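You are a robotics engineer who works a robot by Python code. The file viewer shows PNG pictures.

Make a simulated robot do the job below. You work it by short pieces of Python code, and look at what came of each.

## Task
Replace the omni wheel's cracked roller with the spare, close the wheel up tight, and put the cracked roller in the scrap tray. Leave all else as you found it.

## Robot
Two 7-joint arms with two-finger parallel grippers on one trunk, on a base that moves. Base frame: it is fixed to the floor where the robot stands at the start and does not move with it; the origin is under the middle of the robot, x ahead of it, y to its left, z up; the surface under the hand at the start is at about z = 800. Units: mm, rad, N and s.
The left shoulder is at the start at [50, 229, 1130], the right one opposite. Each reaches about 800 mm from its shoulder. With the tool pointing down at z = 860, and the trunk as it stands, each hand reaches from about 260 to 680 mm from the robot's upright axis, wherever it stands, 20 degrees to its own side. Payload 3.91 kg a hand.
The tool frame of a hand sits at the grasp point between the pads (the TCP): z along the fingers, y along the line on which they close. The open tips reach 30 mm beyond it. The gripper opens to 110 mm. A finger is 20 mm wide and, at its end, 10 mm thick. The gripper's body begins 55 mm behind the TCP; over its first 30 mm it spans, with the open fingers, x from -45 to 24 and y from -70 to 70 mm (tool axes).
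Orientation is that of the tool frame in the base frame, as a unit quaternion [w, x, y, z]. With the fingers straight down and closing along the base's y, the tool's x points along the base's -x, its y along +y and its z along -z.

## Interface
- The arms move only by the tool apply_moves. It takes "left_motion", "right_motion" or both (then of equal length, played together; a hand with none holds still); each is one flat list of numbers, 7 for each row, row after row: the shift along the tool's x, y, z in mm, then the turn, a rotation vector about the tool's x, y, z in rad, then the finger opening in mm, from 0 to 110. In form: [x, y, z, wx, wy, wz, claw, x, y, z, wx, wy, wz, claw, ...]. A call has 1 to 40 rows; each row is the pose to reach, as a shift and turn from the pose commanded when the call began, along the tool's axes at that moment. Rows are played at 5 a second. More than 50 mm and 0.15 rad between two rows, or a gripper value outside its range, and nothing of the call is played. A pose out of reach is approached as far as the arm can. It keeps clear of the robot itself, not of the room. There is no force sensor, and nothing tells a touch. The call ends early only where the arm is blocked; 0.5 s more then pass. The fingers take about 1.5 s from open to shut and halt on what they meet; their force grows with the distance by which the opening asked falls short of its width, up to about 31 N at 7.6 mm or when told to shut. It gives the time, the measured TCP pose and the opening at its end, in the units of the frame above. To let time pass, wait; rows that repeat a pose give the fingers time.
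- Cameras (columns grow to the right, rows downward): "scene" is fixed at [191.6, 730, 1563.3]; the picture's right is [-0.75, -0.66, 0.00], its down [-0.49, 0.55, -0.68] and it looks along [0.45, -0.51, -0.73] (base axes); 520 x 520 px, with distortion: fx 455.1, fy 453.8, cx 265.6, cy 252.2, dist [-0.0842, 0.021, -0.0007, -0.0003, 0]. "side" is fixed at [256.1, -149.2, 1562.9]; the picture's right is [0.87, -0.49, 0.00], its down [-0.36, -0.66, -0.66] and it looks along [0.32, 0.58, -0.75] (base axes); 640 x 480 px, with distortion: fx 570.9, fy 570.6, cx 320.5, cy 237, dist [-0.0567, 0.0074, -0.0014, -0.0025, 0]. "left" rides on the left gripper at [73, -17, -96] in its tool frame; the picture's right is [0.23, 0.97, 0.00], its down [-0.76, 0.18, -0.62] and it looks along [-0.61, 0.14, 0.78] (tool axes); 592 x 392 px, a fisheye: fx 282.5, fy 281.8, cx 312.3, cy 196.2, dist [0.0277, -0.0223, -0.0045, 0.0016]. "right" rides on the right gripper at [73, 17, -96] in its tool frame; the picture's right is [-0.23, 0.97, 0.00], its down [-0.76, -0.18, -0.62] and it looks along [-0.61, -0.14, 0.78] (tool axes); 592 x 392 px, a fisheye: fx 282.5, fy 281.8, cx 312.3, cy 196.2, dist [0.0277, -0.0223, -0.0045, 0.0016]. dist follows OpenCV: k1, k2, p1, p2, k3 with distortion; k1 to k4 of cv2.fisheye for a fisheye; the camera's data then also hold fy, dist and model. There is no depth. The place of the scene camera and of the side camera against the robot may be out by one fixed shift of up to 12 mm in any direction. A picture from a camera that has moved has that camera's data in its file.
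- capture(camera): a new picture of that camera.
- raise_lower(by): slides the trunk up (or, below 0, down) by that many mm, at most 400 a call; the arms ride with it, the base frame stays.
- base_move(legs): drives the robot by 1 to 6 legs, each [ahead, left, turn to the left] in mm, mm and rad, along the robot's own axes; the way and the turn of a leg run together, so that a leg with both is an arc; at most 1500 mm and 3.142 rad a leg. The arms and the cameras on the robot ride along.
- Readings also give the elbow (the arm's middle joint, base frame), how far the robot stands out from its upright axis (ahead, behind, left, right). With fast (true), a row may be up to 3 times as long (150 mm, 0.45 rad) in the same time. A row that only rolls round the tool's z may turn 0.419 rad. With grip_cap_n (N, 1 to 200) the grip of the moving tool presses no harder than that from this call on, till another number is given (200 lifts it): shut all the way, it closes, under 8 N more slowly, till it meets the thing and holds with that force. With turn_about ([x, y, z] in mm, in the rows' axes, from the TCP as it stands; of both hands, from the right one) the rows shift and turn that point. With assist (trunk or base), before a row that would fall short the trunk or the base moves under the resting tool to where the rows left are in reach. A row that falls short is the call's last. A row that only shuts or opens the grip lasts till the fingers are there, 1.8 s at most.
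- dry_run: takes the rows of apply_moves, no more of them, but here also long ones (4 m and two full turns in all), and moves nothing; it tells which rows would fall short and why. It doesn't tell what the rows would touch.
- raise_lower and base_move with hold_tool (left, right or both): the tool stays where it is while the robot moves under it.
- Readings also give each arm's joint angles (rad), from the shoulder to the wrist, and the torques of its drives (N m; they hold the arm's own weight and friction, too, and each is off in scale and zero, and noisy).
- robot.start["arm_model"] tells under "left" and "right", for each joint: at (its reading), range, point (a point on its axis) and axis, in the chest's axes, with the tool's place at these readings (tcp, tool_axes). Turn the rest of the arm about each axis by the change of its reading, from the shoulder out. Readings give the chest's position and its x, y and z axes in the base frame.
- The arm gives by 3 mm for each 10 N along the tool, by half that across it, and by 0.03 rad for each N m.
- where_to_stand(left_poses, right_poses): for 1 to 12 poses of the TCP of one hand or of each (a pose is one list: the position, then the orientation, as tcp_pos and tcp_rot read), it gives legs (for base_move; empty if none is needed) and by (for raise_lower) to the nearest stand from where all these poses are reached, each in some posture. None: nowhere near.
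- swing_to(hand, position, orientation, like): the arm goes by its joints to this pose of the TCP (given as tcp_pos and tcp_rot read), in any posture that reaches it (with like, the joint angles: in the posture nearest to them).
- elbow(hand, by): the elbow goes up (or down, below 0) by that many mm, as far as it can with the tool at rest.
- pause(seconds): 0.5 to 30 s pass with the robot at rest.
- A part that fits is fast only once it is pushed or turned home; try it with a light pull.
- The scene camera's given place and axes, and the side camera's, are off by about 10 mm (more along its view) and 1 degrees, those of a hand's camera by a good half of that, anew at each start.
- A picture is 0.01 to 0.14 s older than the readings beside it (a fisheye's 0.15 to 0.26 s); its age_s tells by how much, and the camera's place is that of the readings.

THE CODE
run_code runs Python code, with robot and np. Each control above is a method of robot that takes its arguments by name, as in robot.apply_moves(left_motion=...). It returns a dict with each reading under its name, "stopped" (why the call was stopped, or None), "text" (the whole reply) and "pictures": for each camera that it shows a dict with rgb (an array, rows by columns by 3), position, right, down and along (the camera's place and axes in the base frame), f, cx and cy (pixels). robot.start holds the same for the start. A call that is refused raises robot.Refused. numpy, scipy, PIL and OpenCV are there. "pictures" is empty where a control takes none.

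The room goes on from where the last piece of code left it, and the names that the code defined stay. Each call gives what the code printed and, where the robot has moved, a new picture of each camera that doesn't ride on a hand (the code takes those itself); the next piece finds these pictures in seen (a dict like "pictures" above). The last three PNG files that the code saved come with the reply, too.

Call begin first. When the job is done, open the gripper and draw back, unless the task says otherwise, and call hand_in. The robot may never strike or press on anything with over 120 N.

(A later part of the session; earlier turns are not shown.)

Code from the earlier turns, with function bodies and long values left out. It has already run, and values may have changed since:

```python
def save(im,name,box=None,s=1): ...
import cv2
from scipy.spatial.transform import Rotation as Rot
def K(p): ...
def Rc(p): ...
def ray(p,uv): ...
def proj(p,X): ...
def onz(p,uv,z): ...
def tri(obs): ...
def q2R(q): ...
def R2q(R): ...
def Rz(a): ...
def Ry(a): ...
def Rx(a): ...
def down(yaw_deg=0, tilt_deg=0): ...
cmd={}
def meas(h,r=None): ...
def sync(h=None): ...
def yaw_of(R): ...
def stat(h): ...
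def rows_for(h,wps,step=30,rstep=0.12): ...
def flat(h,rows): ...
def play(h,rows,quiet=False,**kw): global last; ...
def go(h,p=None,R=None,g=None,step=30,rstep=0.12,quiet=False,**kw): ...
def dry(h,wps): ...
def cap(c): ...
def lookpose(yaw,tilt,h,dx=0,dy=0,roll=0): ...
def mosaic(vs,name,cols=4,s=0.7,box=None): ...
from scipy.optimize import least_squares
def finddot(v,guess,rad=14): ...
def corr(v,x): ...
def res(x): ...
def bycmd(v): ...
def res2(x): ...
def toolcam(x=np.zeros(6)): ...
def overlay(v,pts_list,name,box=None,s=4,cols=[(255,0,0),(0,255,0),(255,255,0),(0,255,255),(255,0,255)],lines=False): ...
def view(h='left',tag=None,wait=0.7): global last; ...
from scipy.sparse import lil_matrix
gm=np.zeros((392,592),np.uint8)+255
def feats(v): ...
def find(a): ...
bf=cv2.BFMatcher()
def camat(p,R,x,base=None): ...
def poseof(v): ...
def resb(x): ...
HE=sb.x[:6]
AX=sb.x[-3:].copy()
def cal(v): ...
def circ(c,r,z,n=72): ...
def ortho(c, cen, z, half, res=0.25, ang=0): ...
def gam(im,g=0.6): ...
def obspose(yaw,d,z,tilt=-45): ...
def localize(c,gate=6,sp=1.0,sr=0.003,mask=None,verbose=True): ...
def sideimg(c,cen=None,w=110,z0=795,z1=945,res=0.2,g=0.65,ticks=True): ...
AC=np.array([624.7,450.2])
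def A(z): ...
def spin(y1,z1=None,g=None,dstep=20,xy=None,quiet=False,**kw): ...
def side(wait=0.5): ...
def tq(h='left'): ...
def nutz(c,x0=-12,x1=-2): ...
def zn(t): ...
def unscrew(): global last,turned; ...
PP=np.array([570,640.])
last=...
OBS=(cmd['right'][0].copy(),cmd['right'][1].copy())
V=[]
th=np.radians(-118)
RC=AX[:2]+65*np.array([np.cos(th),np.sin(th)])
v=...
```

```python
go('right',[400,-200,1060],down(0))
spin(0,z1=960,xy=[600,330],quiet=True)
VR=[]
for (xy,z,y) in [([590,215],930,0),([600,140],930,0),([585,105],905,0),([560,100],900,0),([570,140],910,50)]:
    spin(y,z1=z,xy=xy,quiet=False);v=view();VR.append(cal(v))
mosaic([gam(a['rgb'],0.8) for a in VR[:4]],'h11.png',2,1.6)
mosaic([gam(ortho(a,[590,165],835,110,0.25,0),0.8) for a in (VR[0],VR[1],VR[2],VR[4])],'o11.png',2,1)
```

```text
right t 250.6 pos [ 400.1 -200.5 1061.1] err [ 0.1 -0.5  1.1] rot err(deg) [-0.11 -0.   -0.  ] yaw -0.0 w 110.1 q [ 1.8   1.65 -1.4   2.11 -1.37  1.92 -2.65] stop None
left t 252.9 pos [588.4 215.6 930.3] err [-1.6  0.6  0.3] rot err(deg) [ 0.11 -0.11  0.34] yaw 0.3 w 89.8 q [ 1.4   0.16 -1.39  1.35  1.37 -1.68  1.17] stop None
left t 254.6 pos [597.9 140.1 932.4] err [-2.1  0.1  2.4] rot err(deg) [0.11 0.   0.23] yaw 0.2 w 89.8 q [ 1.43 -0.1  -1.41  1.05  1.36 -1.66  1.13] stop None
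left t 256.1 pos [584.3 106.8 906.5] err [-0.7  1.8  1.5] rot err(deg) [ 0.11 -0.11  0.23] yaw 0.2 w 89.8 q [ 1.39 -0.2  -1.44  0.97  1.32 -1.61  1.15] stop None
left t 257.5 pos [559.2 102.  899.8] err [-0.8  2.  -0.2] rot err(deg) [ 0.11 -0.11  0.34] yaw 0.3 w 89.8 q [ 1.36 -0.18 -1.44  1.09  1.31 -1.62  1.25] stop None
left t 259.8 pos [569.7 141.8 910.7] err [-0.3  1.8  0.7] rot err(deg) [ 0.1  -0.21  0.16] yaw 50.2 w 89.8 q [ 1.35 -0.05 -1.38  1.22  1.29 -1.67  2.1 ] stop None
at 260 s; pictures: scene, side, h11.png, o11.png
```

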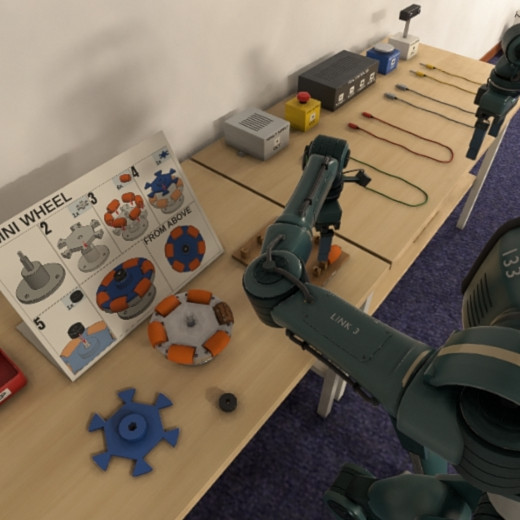

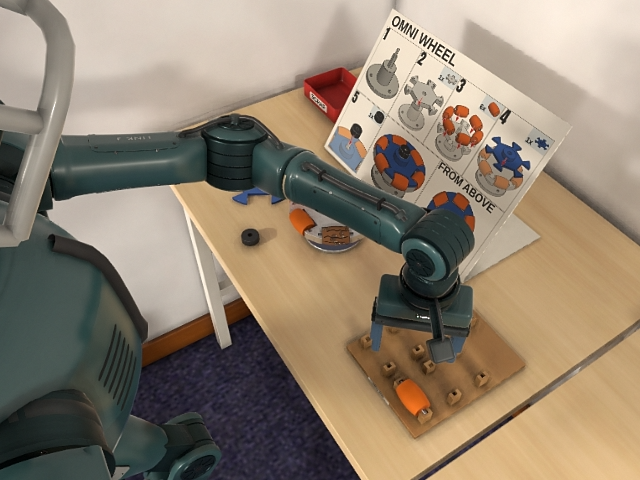

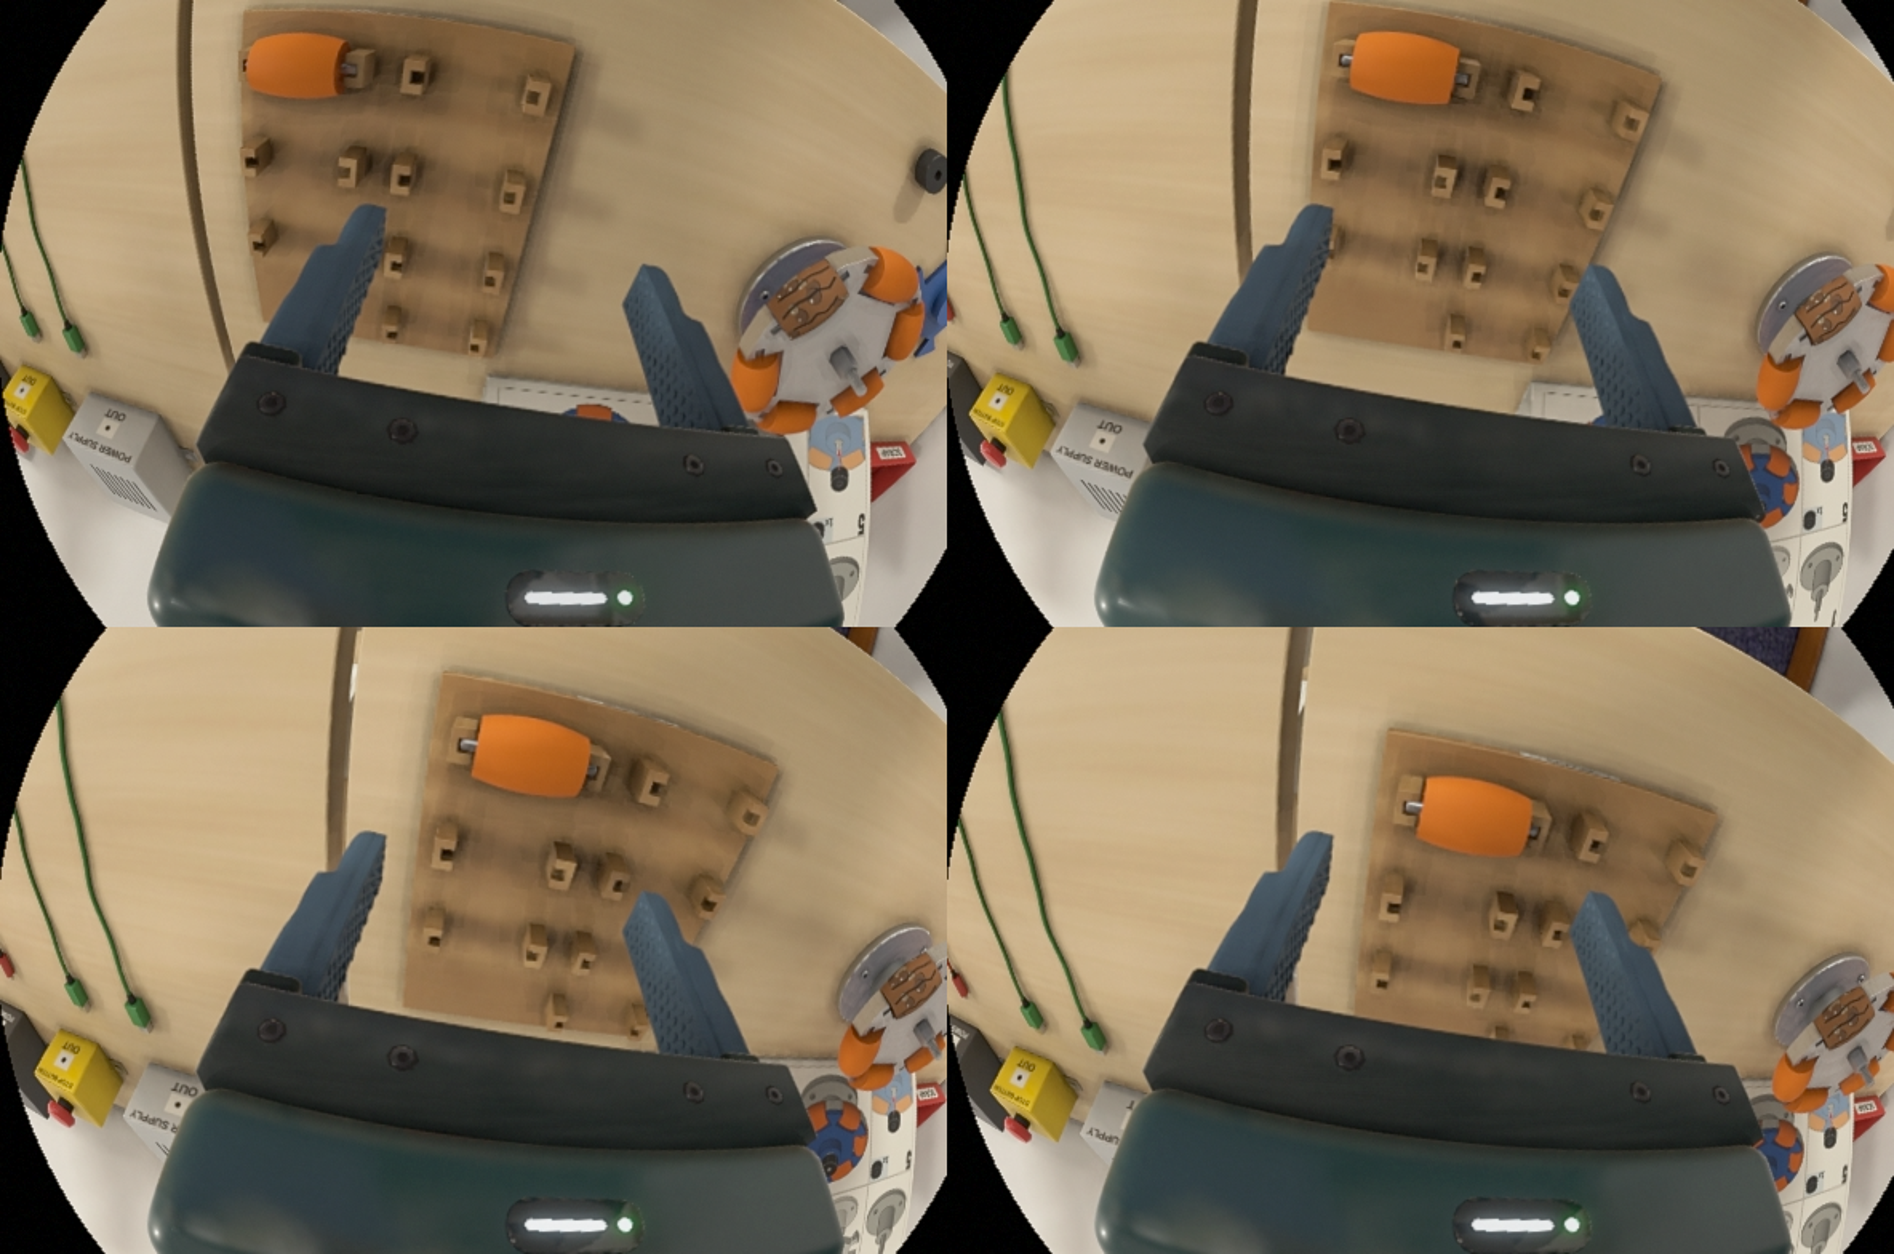

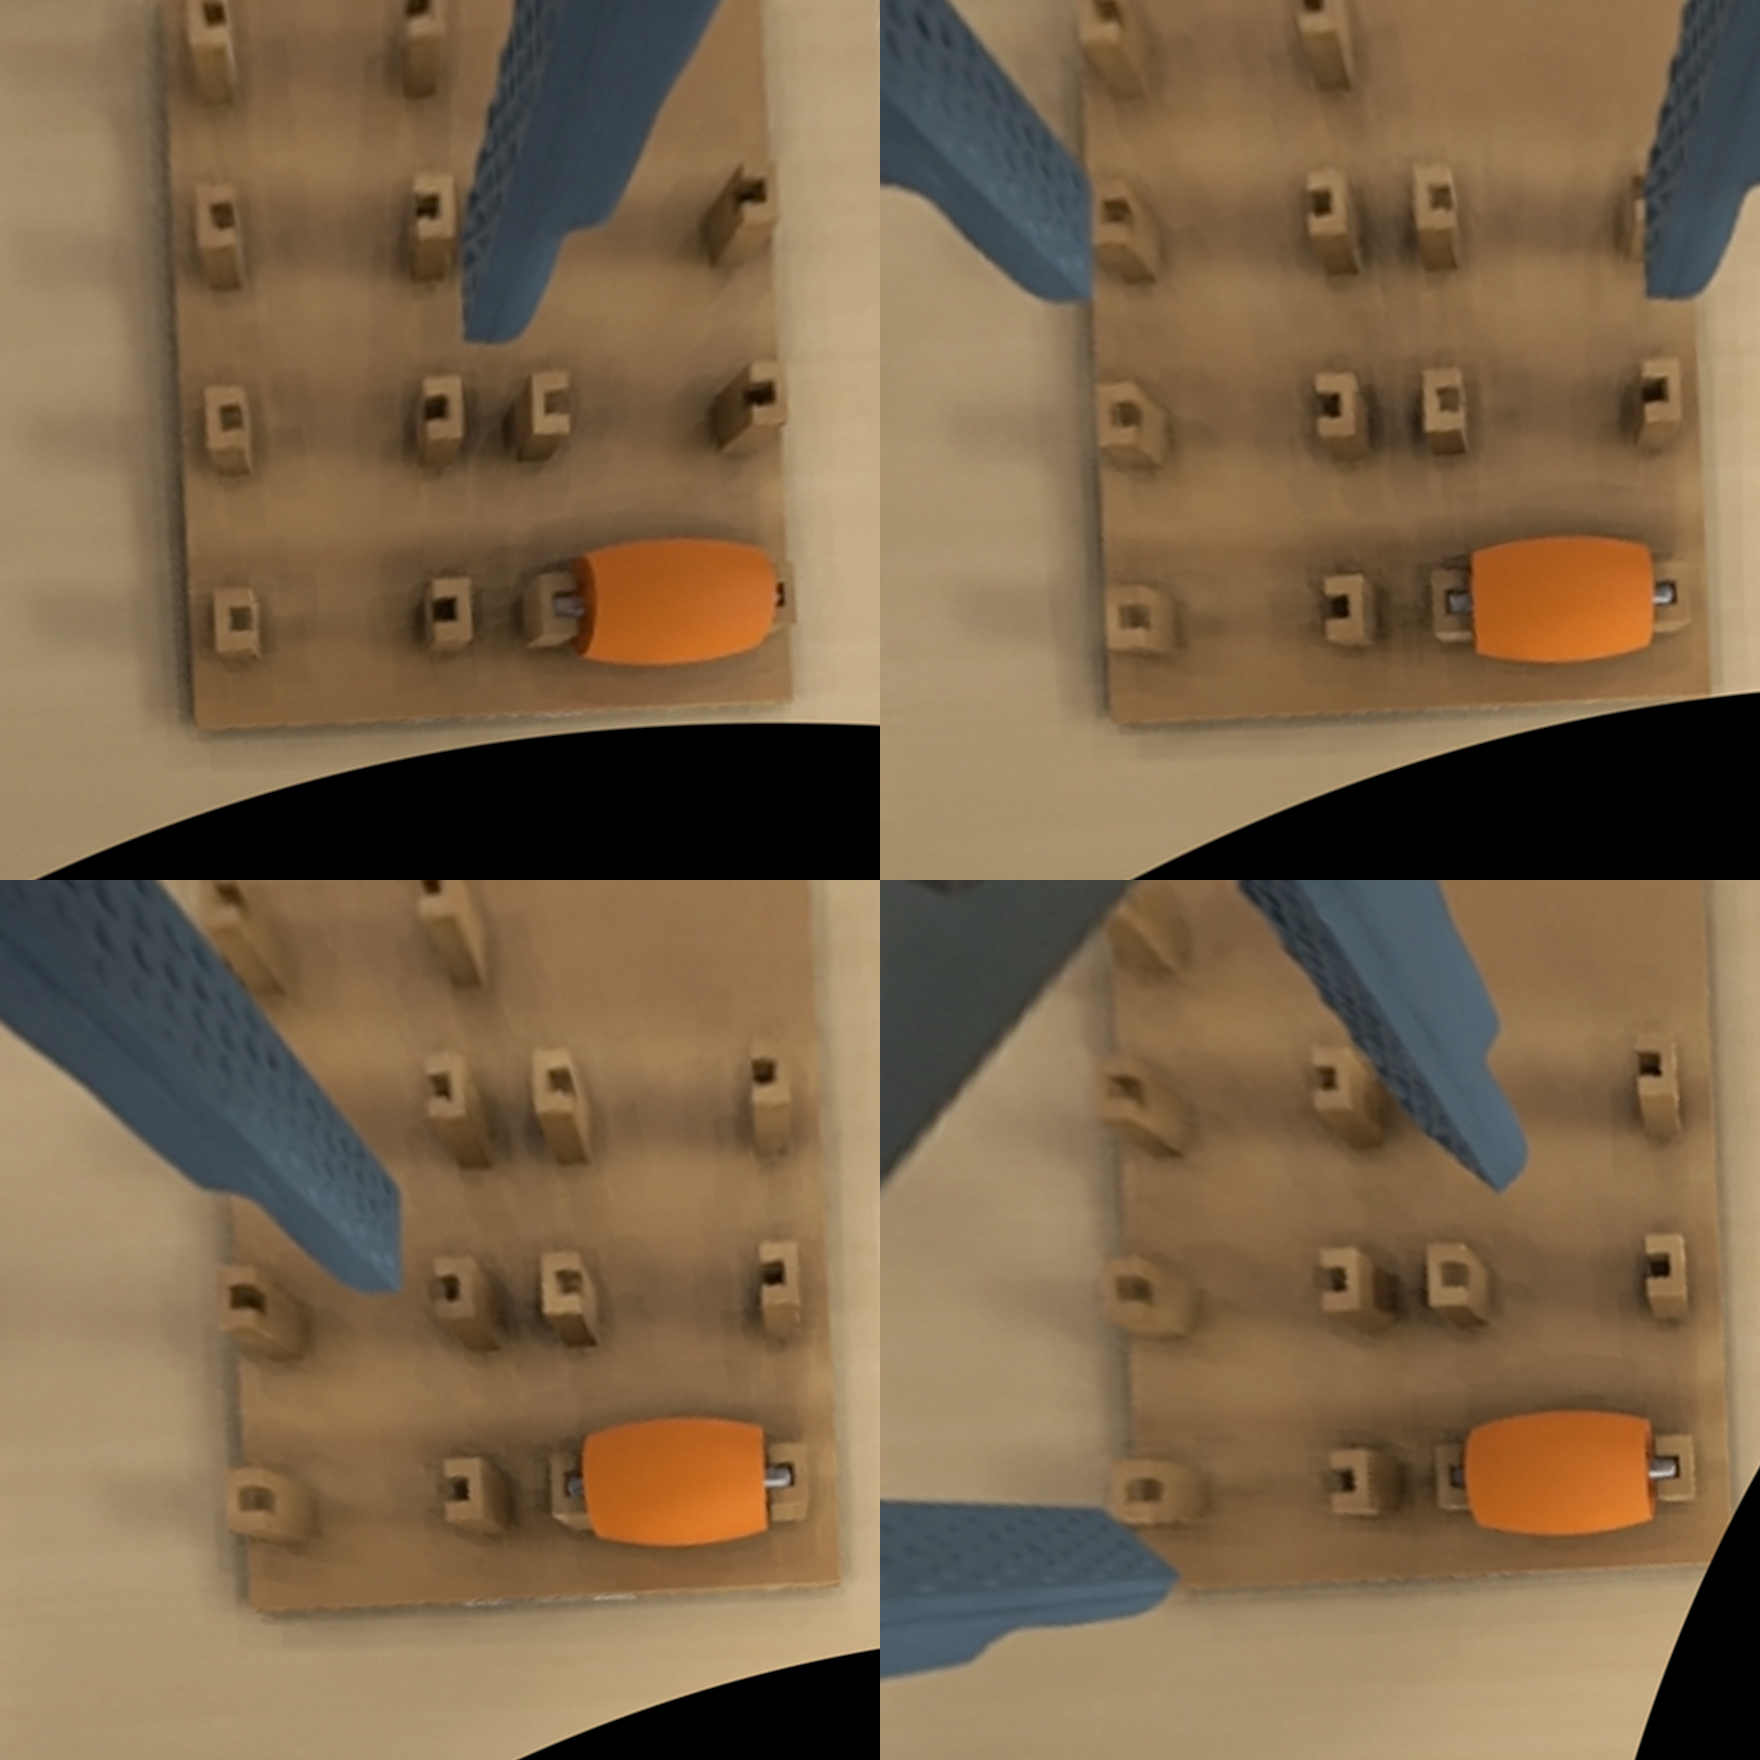

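```python
def o2w(px,cen,z,half,res,ang=0):
    U=(px[0]+.5)*res-half;Vv=(px[1]+.5)*res-half
    return np.array([-Vv,-U,0])@Rz(np.radians(ang)).T+[cen[0],cen[1],z]
vs=[VR[0],VR[1],VR[2],VR[4]];off=[(0,0),(880,0),(0,880),(880,880)]
def trio(pts):
    return tri([(c,proj(c,o2w(np.array(p)-o,[590,165],835,110,0.25))) for c,o,p in zip(vs,off,pts) if p is not None])
print('A1',trio([(239,619),(1132,617),(257,1499),(1149,1491)]))
print('A2',trio([(445,609),(1338,605),(458,1487),(1343,1481)]))
print('B1',trio([(231,417),(1127,413),(248,1299),(1138,1289)]))
print('B2',trio([(435,408),(1329,404),(448,1288),(1333,1280)]))
print('B4',trio([(760,393),(1654,390),(773,1274),(1658,1264)]))
print('pinR',trio([None,(1664,594),(778,1476),(1664,1468)]))
print('pinL',trio([(569,605),(1460,601),None,None]))
def grid(im,half,res,step=5):
    n=im.shape[0]
    for k in np.arange(-half+half%step,half,step):
        x=int(round((k+half)/res));col=(0,255,0) if abs(k)<1e-6 else (255,255,0)
        for a in range(0,n,int(step/res)):
            cv2.circle(im,(x,a),1,col,-1)
    return im
mosaic([grid(gam(ortho(a,RC,863.3,40,0.1,62.5),0.8),40,0.1)[150:650] for a in V],'o12.png',2,1)
```

```text
A1 (array([547.22, 216.45, 825.21]), [array([0.1, 0.4]), array([-0.2,  0.3]), array([-1.1, -0.7]), array([0.9, 0.8])])
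A2 (array([549.58, 162.53, 828.5 ]), [array([-0.4,  0.8]), array([1. , 0.3]), array([-0.8, -0.5]), array([ 0.7, -0.2])])
B1 (array([600.09, 218.27, 825.79]), [array([-0.2,  0.5]), array([0.8, 0.1]), array([-1.4, -0.2]), array([0.9, 0.2])])
B2 (array([601.46, 165.05, 828.41]), [array([-0.4,  0.7]), array([1.1, 0.2]), array([-1. , -0.1]), array([ 0.8, -0.4])])
B4 (array([605.48,  80.93, 828.  ]), [array([-0.2,  0.6]), array([0.9, 0.4]), array([-1. ,  0.1]), array([ 1.2, -0.8])])
pinR (array([552.13,  79.28, 832.6 ]), [array([1.1, 0.7]), array([-1.8,  0.5]), array([ 1.6, -0.4])])
pinL (array([550.52, 130.35, 827.17]), [array([-0. ,  0.4]), array([ 0.1, -0.4])])
at 260 s; pictures: o12.png
```

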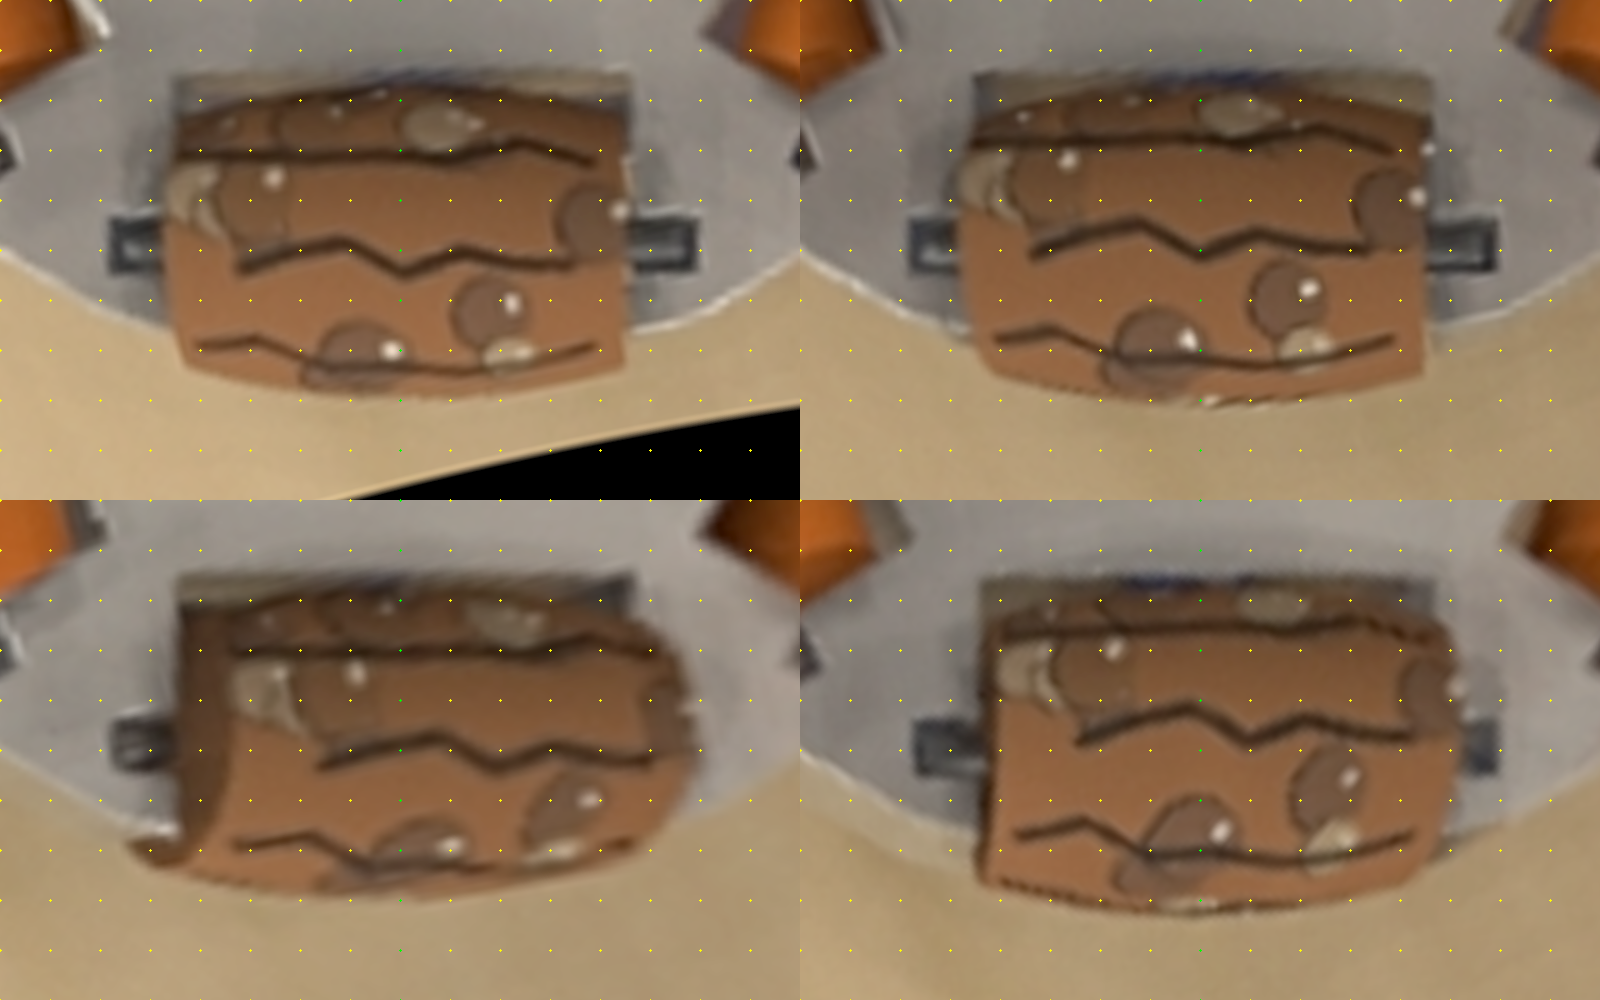

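```python
ya=np.radians(62.5);SEAT=RC+0.5*np.array([np.cos(ya),np.sin(ya)])+0.35*np.array([np.sin(ya),-np.cos(ya)]);print(SEAT,np.linalg.norm(SEAT-AX[:2]),np.degrees(np.arctan2(*(AX[:2]-SEAT)[::-1])))
TC=toolcam(HE)
def tcp_from(c):
    R=Rc(c)@Rc(TC).T;return c['position']-R@TC['position'],R
def where(wait=0.6,verbose=False):
    v=view(wait=wait);c,x=localize(cal(v),sp=0.6,sr=0.0015,verbose=verbose);p,R=tcp_from(c);return p,R,c
def servo(xy,tol=0.3,n=4,off=np.zeros(2),gain=0.8):
    for i in range(n+1):
        p,R,c=where();e=np.array(xy)-(p[:2]+(R@np.r_[off,30])[:2])
        print(' true',p,'yaw %.2f'%yaw_of(R),'err',e,'cmd',cmd['left'][0])
        if np.linalg.norm(e)<tol or i==n: break
        go('left',cmd['left'][0]+np.r_[gain*e,0],quiet=True)
    return c
go('left',[570,140,950],quiet=True)
spin(62.5,xy=SEAT-[0.2,0.6],g=54);go('left',np.r_[cmd['left'][0][:2],910],step=15)
c=servo(SEAT);seat910=c
go('left',np.r_[cmd['left'][0][:2],894],step=6)
c=servo(SEAT);print(tq())
save(gam(c['rgb'],0.8),'h13.png',(200,60,440,240),5)
```

```text
[594.92 393.74] 64.49789079989867 62.307031082035685
left t 263.6 pos [593.2 393.4 950.7] err [-1.52  0.26  0.7 ] rot err(deg) [-0.23 -0.28 -0.08] yaw 62.4 w 53.7 q [ 1.33  0.63 -1.24  1.62  1.39 -1.76  2.03] stop None
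left t 264.7 pos [593.4 392.8 910. ] err [-1.32 -0.34  0.  ] rot err(deg) [-0.2  -0.12 -0.08] yaw 62.4 w 53.7 q [ 1.27  0.64 -1.28  1.61  1.33 -1.68  2.02] stop None
 true [593.92 393.01 909.95] yaw 62.38 err [0.96 0.83] cmd [594.72 393.14 910.  ]
 true [594.98 394.12 910.19] yaw 62.35 err [-0.14 -0.26] cmd [595.48 393.8  910.  ]
left t 267.6 pos [595.  395.3 894.9] err [-0.48  1.5   0.9 ] rot err(deg) [-0.2  -0.12 -0.08] yaw 62.4 w 53.7 q [ 1.25  0.64 -1.29  1.6   1.31 -1.66  2.  ] stop None
 true [595.32 394.39 895.09] yaw 62.37 err [-0.47 -0.55] cmd [595.48 393.8  894.  ]
 true [595.25 394.26 895.21] yaw 62.41 err [-0.42 -0.4 ] cmd [595.11 393.36 894.  ]
 true [594.45 393.89 895.36] yaw 62.33 err [ 0.41 -0.06] cmd [594.77 393.04 894.  ]
 true [594.58 393.81 895.35] yaw 62.35 err [0.27 0.04] cmd [595.1  392.99 894.  ]
[10.31  0.87  4.22  1.18  0.01  0.07 -0.06]
at 271 s; pictures: scene, side, h13.png
```

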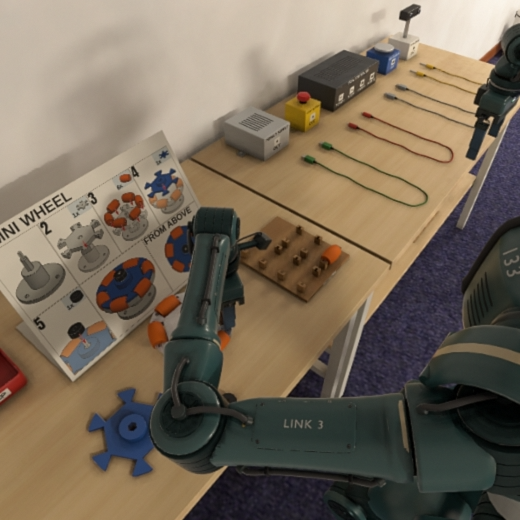

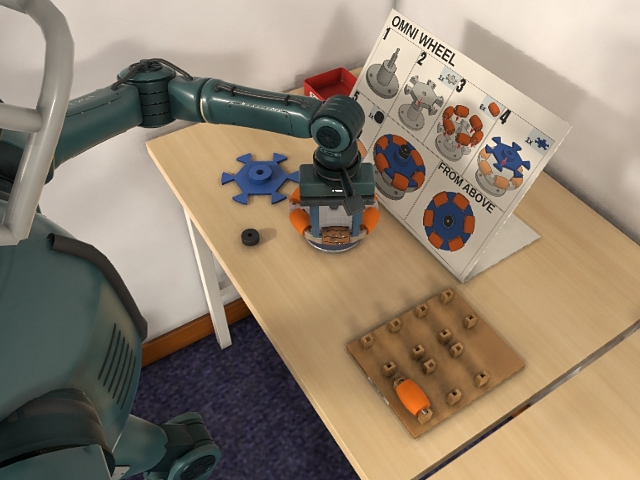

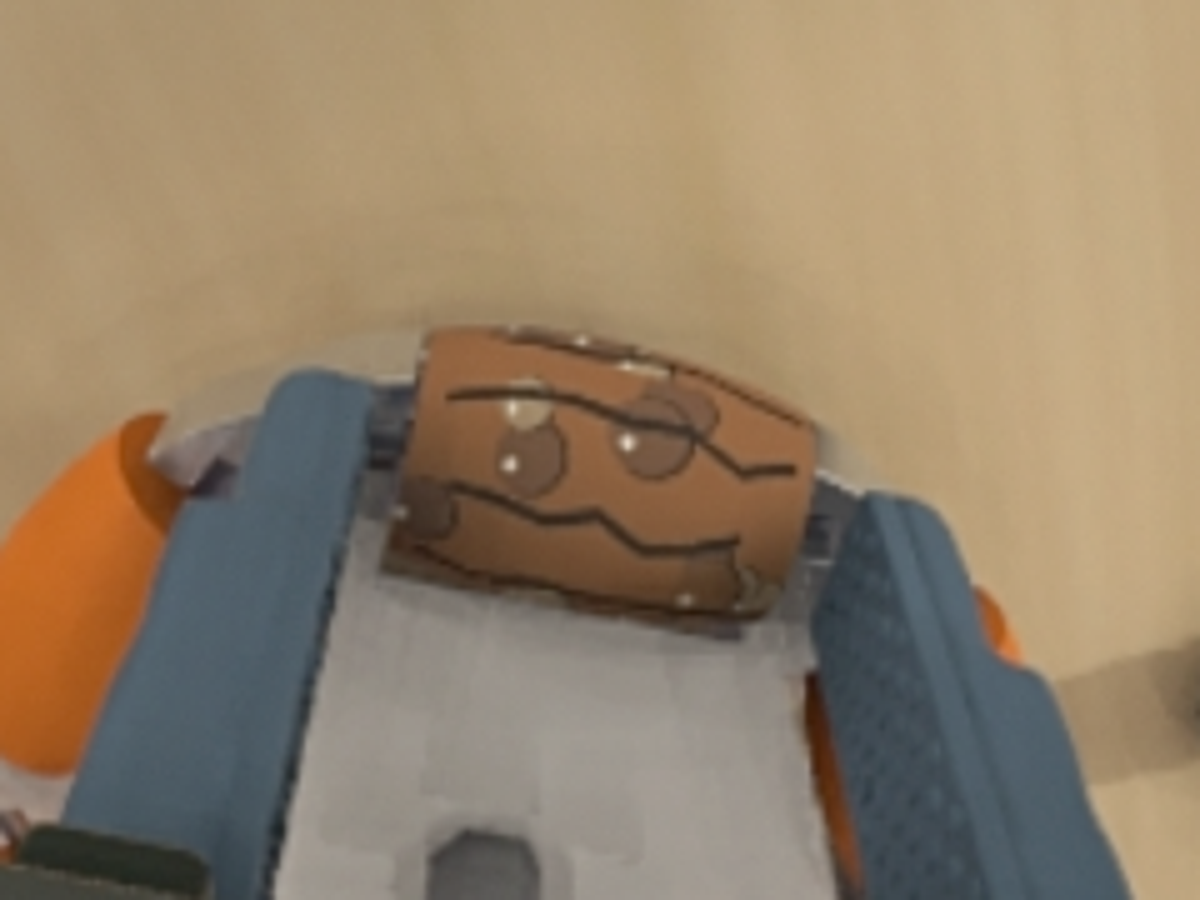

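```python
def setz(z,**kw): return go('left',np.r_[cmd['left'][0][:2],z],**kw)
for z in (893,892,891,890,889):
    setz(z,quiet=True);p,R,c=where(0.5);print(z,p,meas('left')[0],tq())
    if p[2]-z>2.5: break
```

```text
893 [594.56 393.8  894.37] [594.2 394.9 894.2] [10.27  0.6   4.26  1.18  0.02  0.07 -0.06]
892 [594.5  393.76 893.19] [593.4 393.7 892.6] [10.26  0.8   4.22  1.18  0.02  0.07 -0.06]
891 [594.68 393.63 892.  ] [594.2 394.2 891.1] [10.24  0.71  4.26  1.21  0.02  0.06 -0.06]
890 [594.54 393.72 891.81] [594.2 394.1 890.8] [ 9.67  0.56  3.74  1.09  0.06  0.06 -0.06]
889 [594.54 393.55 891.26] [594.5 394.  891.1] [ 9.27  0.96  3.43  1.04  0.01  0.17 -0.07]
at 276 s; pictures: scene, side
```

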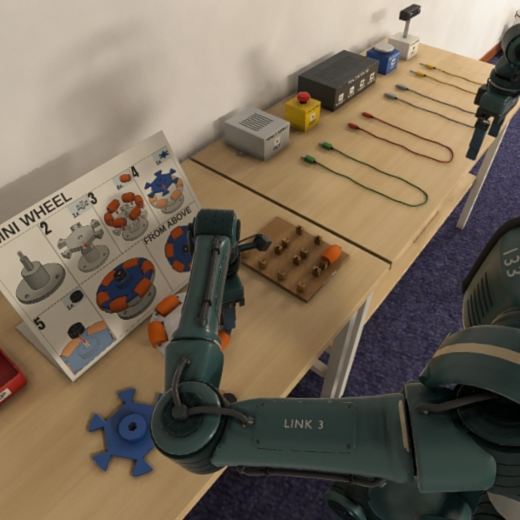

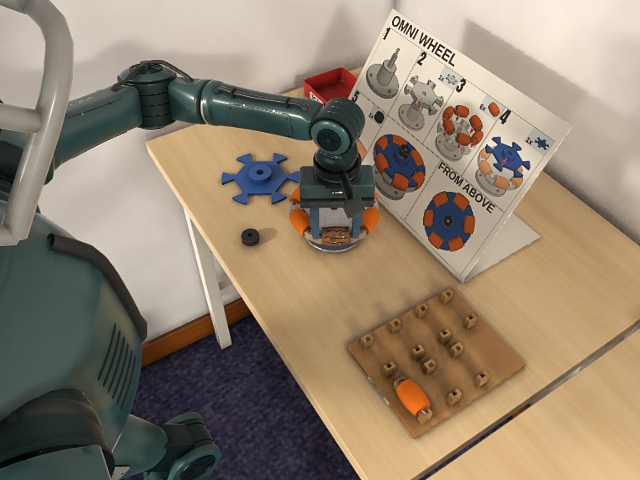

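```python
setz(891.6,quiet=True);p,R,c=where();print(p,yaw_of(R),tq());open_ref=c
go('left',g=0,grip_cap_n=20);last=robot.pause(seconds=1.0);stat('left');print(tq())
p,R,c=where();print(p,yaw_of(R));grip_ref=c;grip_pose=(p,R);grip_cmd=cmd['left'][0].copy()
setz(900,step=1.5);p,R,c1=where();print(p,tq())
setz(915,step=3);p,R,c2=where();print(p,tq())
mosaic([gam(a['rgb'],0.8) for a in (open_ref,grip_ref,c1,c2)],'h14.png',2,4,(210,70,430,230))
```

```text
[594.32 393.73 892.83] 62.326289696351225 [10.34  1.17  4.23  1.21  0.    0.07 -0.06]
left t 277.8 pos [593.7 394.8 892.6] err [-1.4   1.81  1.  ] rot err(deg) [-0.29 -0.18 -0.08] yaw 62.4 w 43.0 q [ 1.24  0.64 -1.29  1.6   1.31 -1.65  2.01] stop None
left t 278.8 pos [593.8 394.8 892.6] err [-1.3   1.81  1.  ] rot err(deg) [-0.29 -0.18 -0.08] yaw 62.4 w 43.0 q [ 1.24  0.64 -1.29  1.6   1.31 -1.65  2.01] stop None
[10.37  0.73  4.25  1.24  0.    0.06 -0.07]
[594.53 393.78 892.9 ] 62.3381535370894
left t 280.9 pos [595.1 393.5 900. ] err [0.   0.51 0.  ] rot err(deg) [-0.14 -0.22 -0.08] yaw 62.4 w 43.0 q [ 1.25  0.64 -1.28  1.61  1.32 -1.67  2.01] stop None
[594.77 393.92 899.94] [10.3   0.47  4.37  1.24  0.01  0.08 -0.06]
left t 283.0 pos [594.7 393.5 916.1] err [-0.4   0.51  1.1 ] rot err(deg) [-0.2  -0.12 -0.08] yaw 62.4 w 43.0 q [ 1.27  0.64 -1.27  1.61  1.33 -1.7   2.01] stop None
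[595.01 393.81 915.98] [10.45  0.94  4.34  1.09  0.01  0.09 -0.07]
at 284 s; pictures: scene, side, h14.png
```

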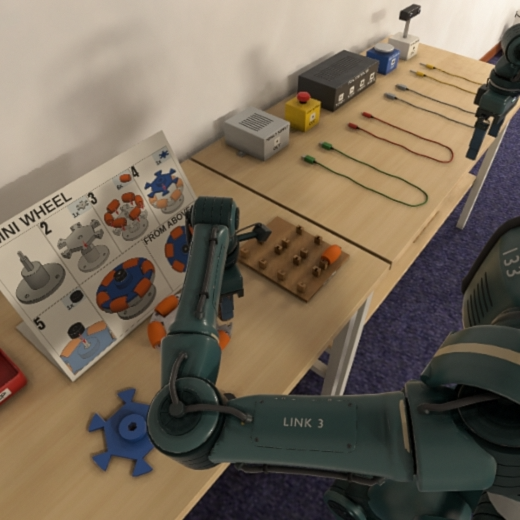

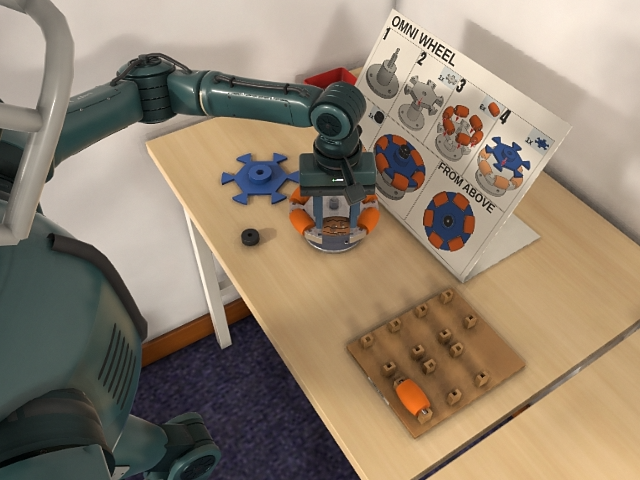

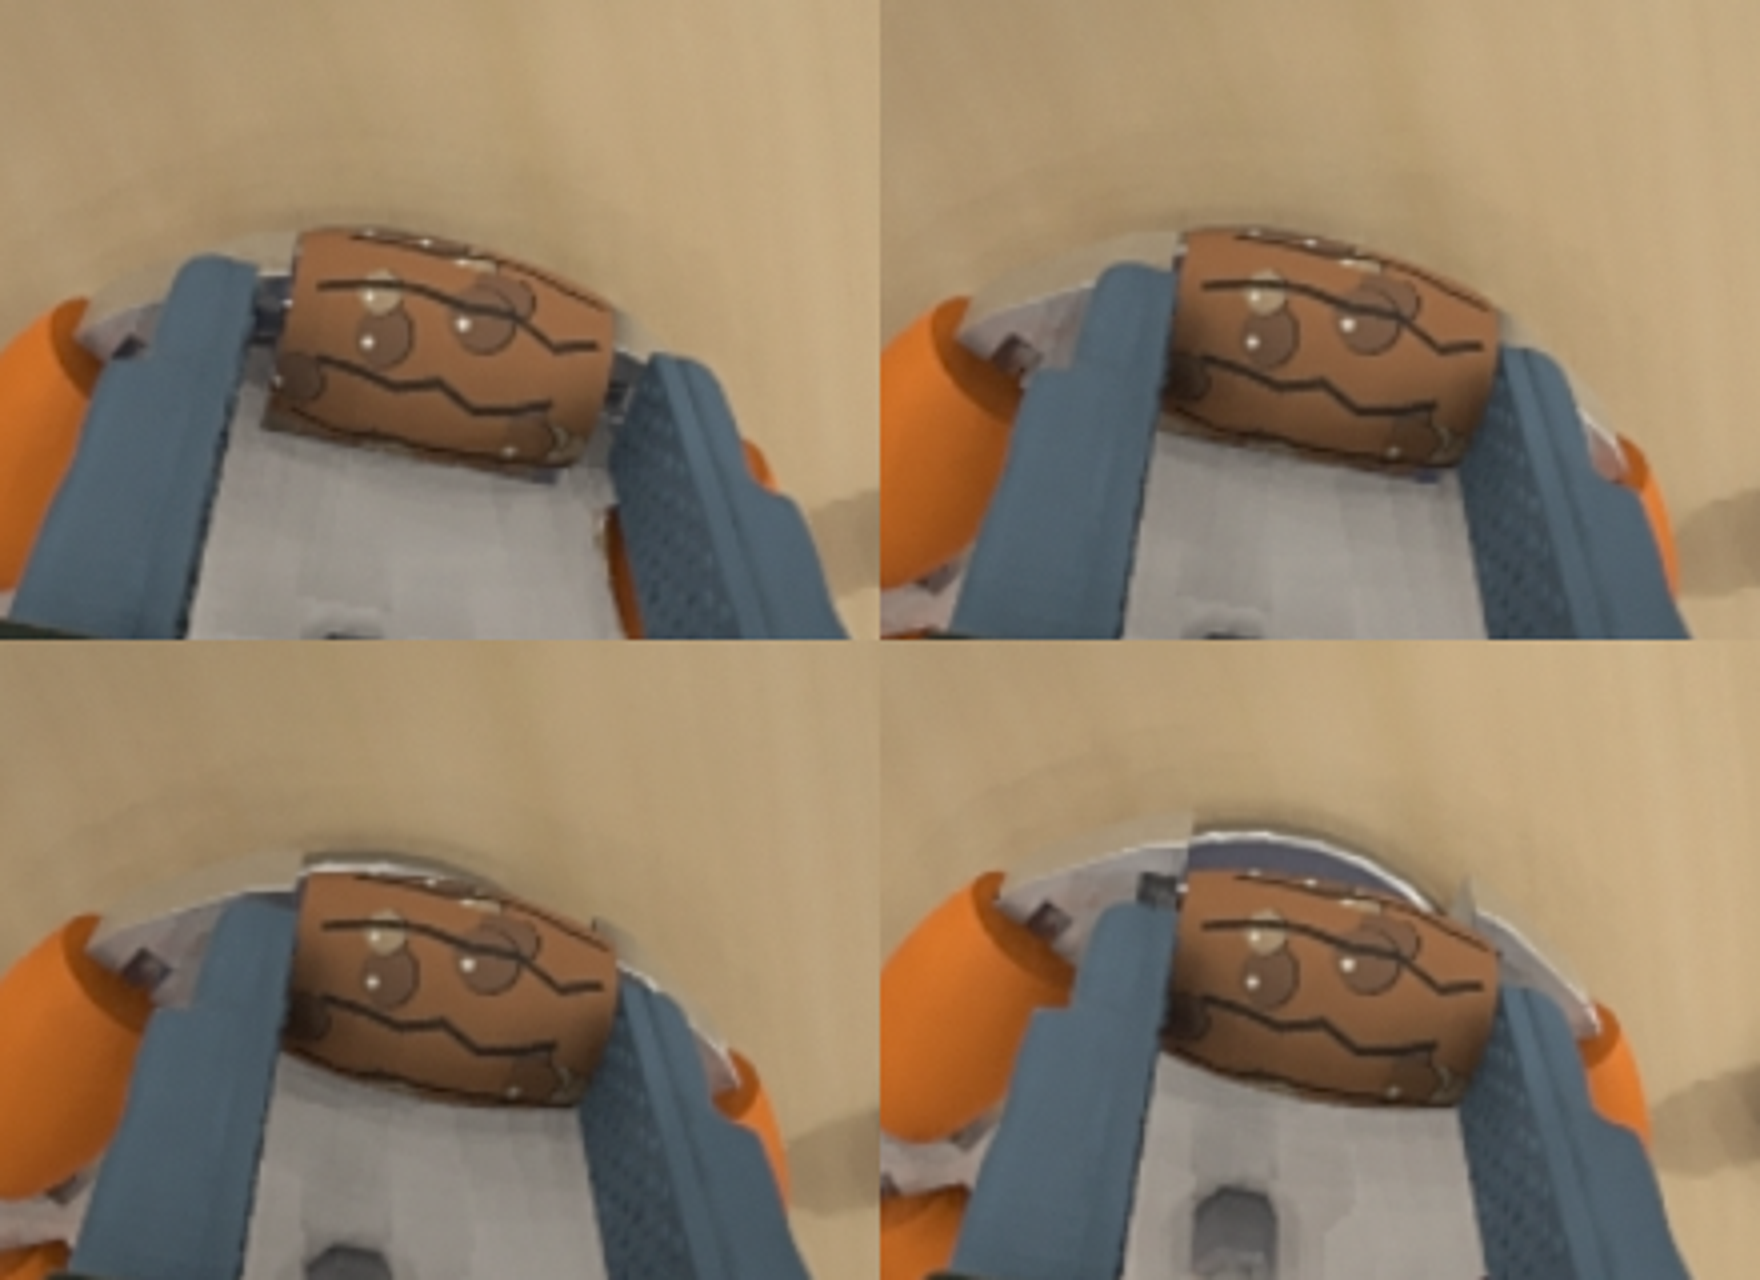

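```python
setz(945,step=10,quiet=True);p,R,c=where();empty_seat=c;crack_ref=c
spin(2.3,xy=[570,189],quiet=True)
for (xy,z,y) in [([575,189],900,2.3),([565,215],895,-25),([565,165],895,35),([552,189],890,2.3)]:
    spin(y,z1=z,xy=xy,quiet=False);v=view();VR.append(cal(v))
gm2=gm.copy();gm2[115:240,200:440]=0
def featsm(v,m,ct=0.012):
    g=cv2.cvtColor(v['rgb'].astype(np.uint8),cv2.COLOR_RGB2GRAY);g=cv2.resize(g,None,fx=2,fy=2,interpolation=cv2.INTER_CUBIC)
    k,d=cv2.SIFT_create(nfeatures=1500,contrastThreshold=ct).detectAndCompute(g,cv2.resize(m,None,fx=2,fy=2,interpolation=cv2.INTER_NEAREST))
    return (np.array([a.pt for a in k])+0.25)/2-0.5,d
def BA(C,masks,minlen=3):
    FE=[featsm(c,m) for c,m in zip(C,masks)];RY=[ray(c,f[0]) for c,f in zip(C,FE)];par={}
    def find(a):
        while par.setdefault(a,a)!=a: a=par[a]
        return a
    for i in range(len(C)):
        for j in range(i+1,len(C)):
            b=C[j]['position']-C[i]['position']
            for m,n in bf.knnMatch(FE[i][1],FE[j][1],k=2):
                if m.distance<0.78*n.distance:
                    d1,d2=RY[i][m.queryIdx],RY[j][m.trainIdx];nn=np.cross(b,d1);nn/=np.linalg.norm(nn)
                    if abs(nn@d2)<0.012: par[find((i,m.queryIdx))]=find((j,m.trainIdx))
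    tr={}
    for a in list(par): tr.setdefault(find(a),[]).append(a)
    T=[];X0=[]
    for t in tr.values():
        if len(t)<minlen or len(set(a[0] for a in t))<len(t): continue
        X,e=tri([(C[i],FE[i][0][k]) for i,k in t])
        if np.abs(e).max()<3 and np.linalg.norm(X-C[0]['position'])<800 and 780<X[2]<1100: T.append(t);X0.append(X)
    nv=len(C);OI=[np.array([k for k,t in enumerate(T) for i2,_ in t if i2==i],int) for i in range(nv)];OU=[np.array([FE[i][0][a] for t in T for i2,a in t if i2==i]) for i in range(nv)]
    print([len(o) for o in OI])
    def cam(i,d):
        p,R=tcp_from(C[i]);return camat(p+d[:3],Rot.from_rotvec(d[3:]).as_matrix()@R,HE,C[i])
    def f(x):
        dv=x[:6*nv].reshape(nv,6);X=x[6*nv:].reshape(-1,3);out=[]
        for i in range(nv):
            e=(proj(cam(i,dv[i]),X[OI[i]]).reshape(-1,2)-OU[i]).ravel()/0.35
            out.append(np.sign(e)*np.sqrt(np.log1p(e*e)))
        out.append((dv/np.array([.5,.5,.5,.0015,.0015,.0015])).ravel());return np.concatenate(out)
    x0=np.r_[np.zeros(6*nv),np.ravel(X0)];Sp=lil_matrix((len(f(x0)),len(x0)),dtype=int);r0=0
    for i in range(nv):
        for k in OI[i]: Sp[r0:r0+2,6*i:6+6*i]=1;Sp[r0:r0+2,6*nv+3*k:3+6*nv+3*k]=1;r0+=2
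    for k in range(6*nv): Sp[r0+k,k]=1
    sol=least_squares(f,x0,jac_sparsity=Sp,x_scale='jac',max_nfev=100);dv=sol.x[:6*nv].reshape(nv,6);X=sol.x[6*nv:].reshape(-1,3)
    print(dv[:,:3].T,np.median(abs(sol.fun[:r0]))*0.35)
    return [cam(i,dv[i]) for i in range(nv)],np.array([X[k] for k,t in enumerate(T) for _ in t]),np.array([FE[i][1][a] for t in T for i,a in t],np.float32)
VB,RX,RDs=BA(VR,[gm]*5+[gm2]*4)
CA=np.array([548.4,189.5])
mosaic([grid(gam(ortho(a,CA,830,45,0.1,2.3),0.8),45,0.1)[300:600] for a in [VB[i] for i in (0,1,2,4,5,6,7,8)]],'o15.png',2,1)
save(gam(VB[8]['rgb'],0.8),'h15.png',s=2)
```

```text
left t 288.3 pos [573.8 188.9 900. ] err [-1.2 -0.1  0. ] rot err(deg) [-0.    0.11 -0.12] yaw 2.2 w 43.0 q [ 1.34  0.09 -1.41  1.33  1.32 -1.65  1.25] stop None
left t 290.1 pos [564.6 216.2 896. ] err [-0.4  1.2  1. ] rot err(deg) [-0.16 -0.2  -0.07] yaw -25.1 w 43.0 q [ 1.35  0.2  -1.45  1.46  1.35 -1.62  0.81] stop None
left t 292.9 pos [563.8 165.8 897.9] err [-1.2  0.8  2.9] rot err(deg) [ 0.03 -0.11  0.17] yaw 35.2 w 43.0 q [ 1.31  0.03 -1.39  1.31  1.27 -1.67  1.85] stop None
left t 294.8 pos [551.2 189.9 891.8] err [-0.8  0.9  1.8] rot err(deg) [ 0.34  0.01 -0.01] yaw 2.3 w 43.0 q [ 1.32  0.13 -1.43  1.44  1.31 -1.64  1.32] stop None
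[188, 244, 222, 217, 34, 172, 41, 26, 134]
[[ 0.43  0.18  0.22 -0.09 -0.83  0.27 -0.13 -0.27  0.23]
 [ 0.02  0.69 -0.6  -0.57  0.24 -0.42  0.01  0.52  0.12]
 [ 0.43 -0.18 -0.09  0.29  0.16  0.01  0.28 -0.09 -0.8 ]] 0.0822515061530202
at 295 s; pictures: scene, side, o15.png, h15.png
```

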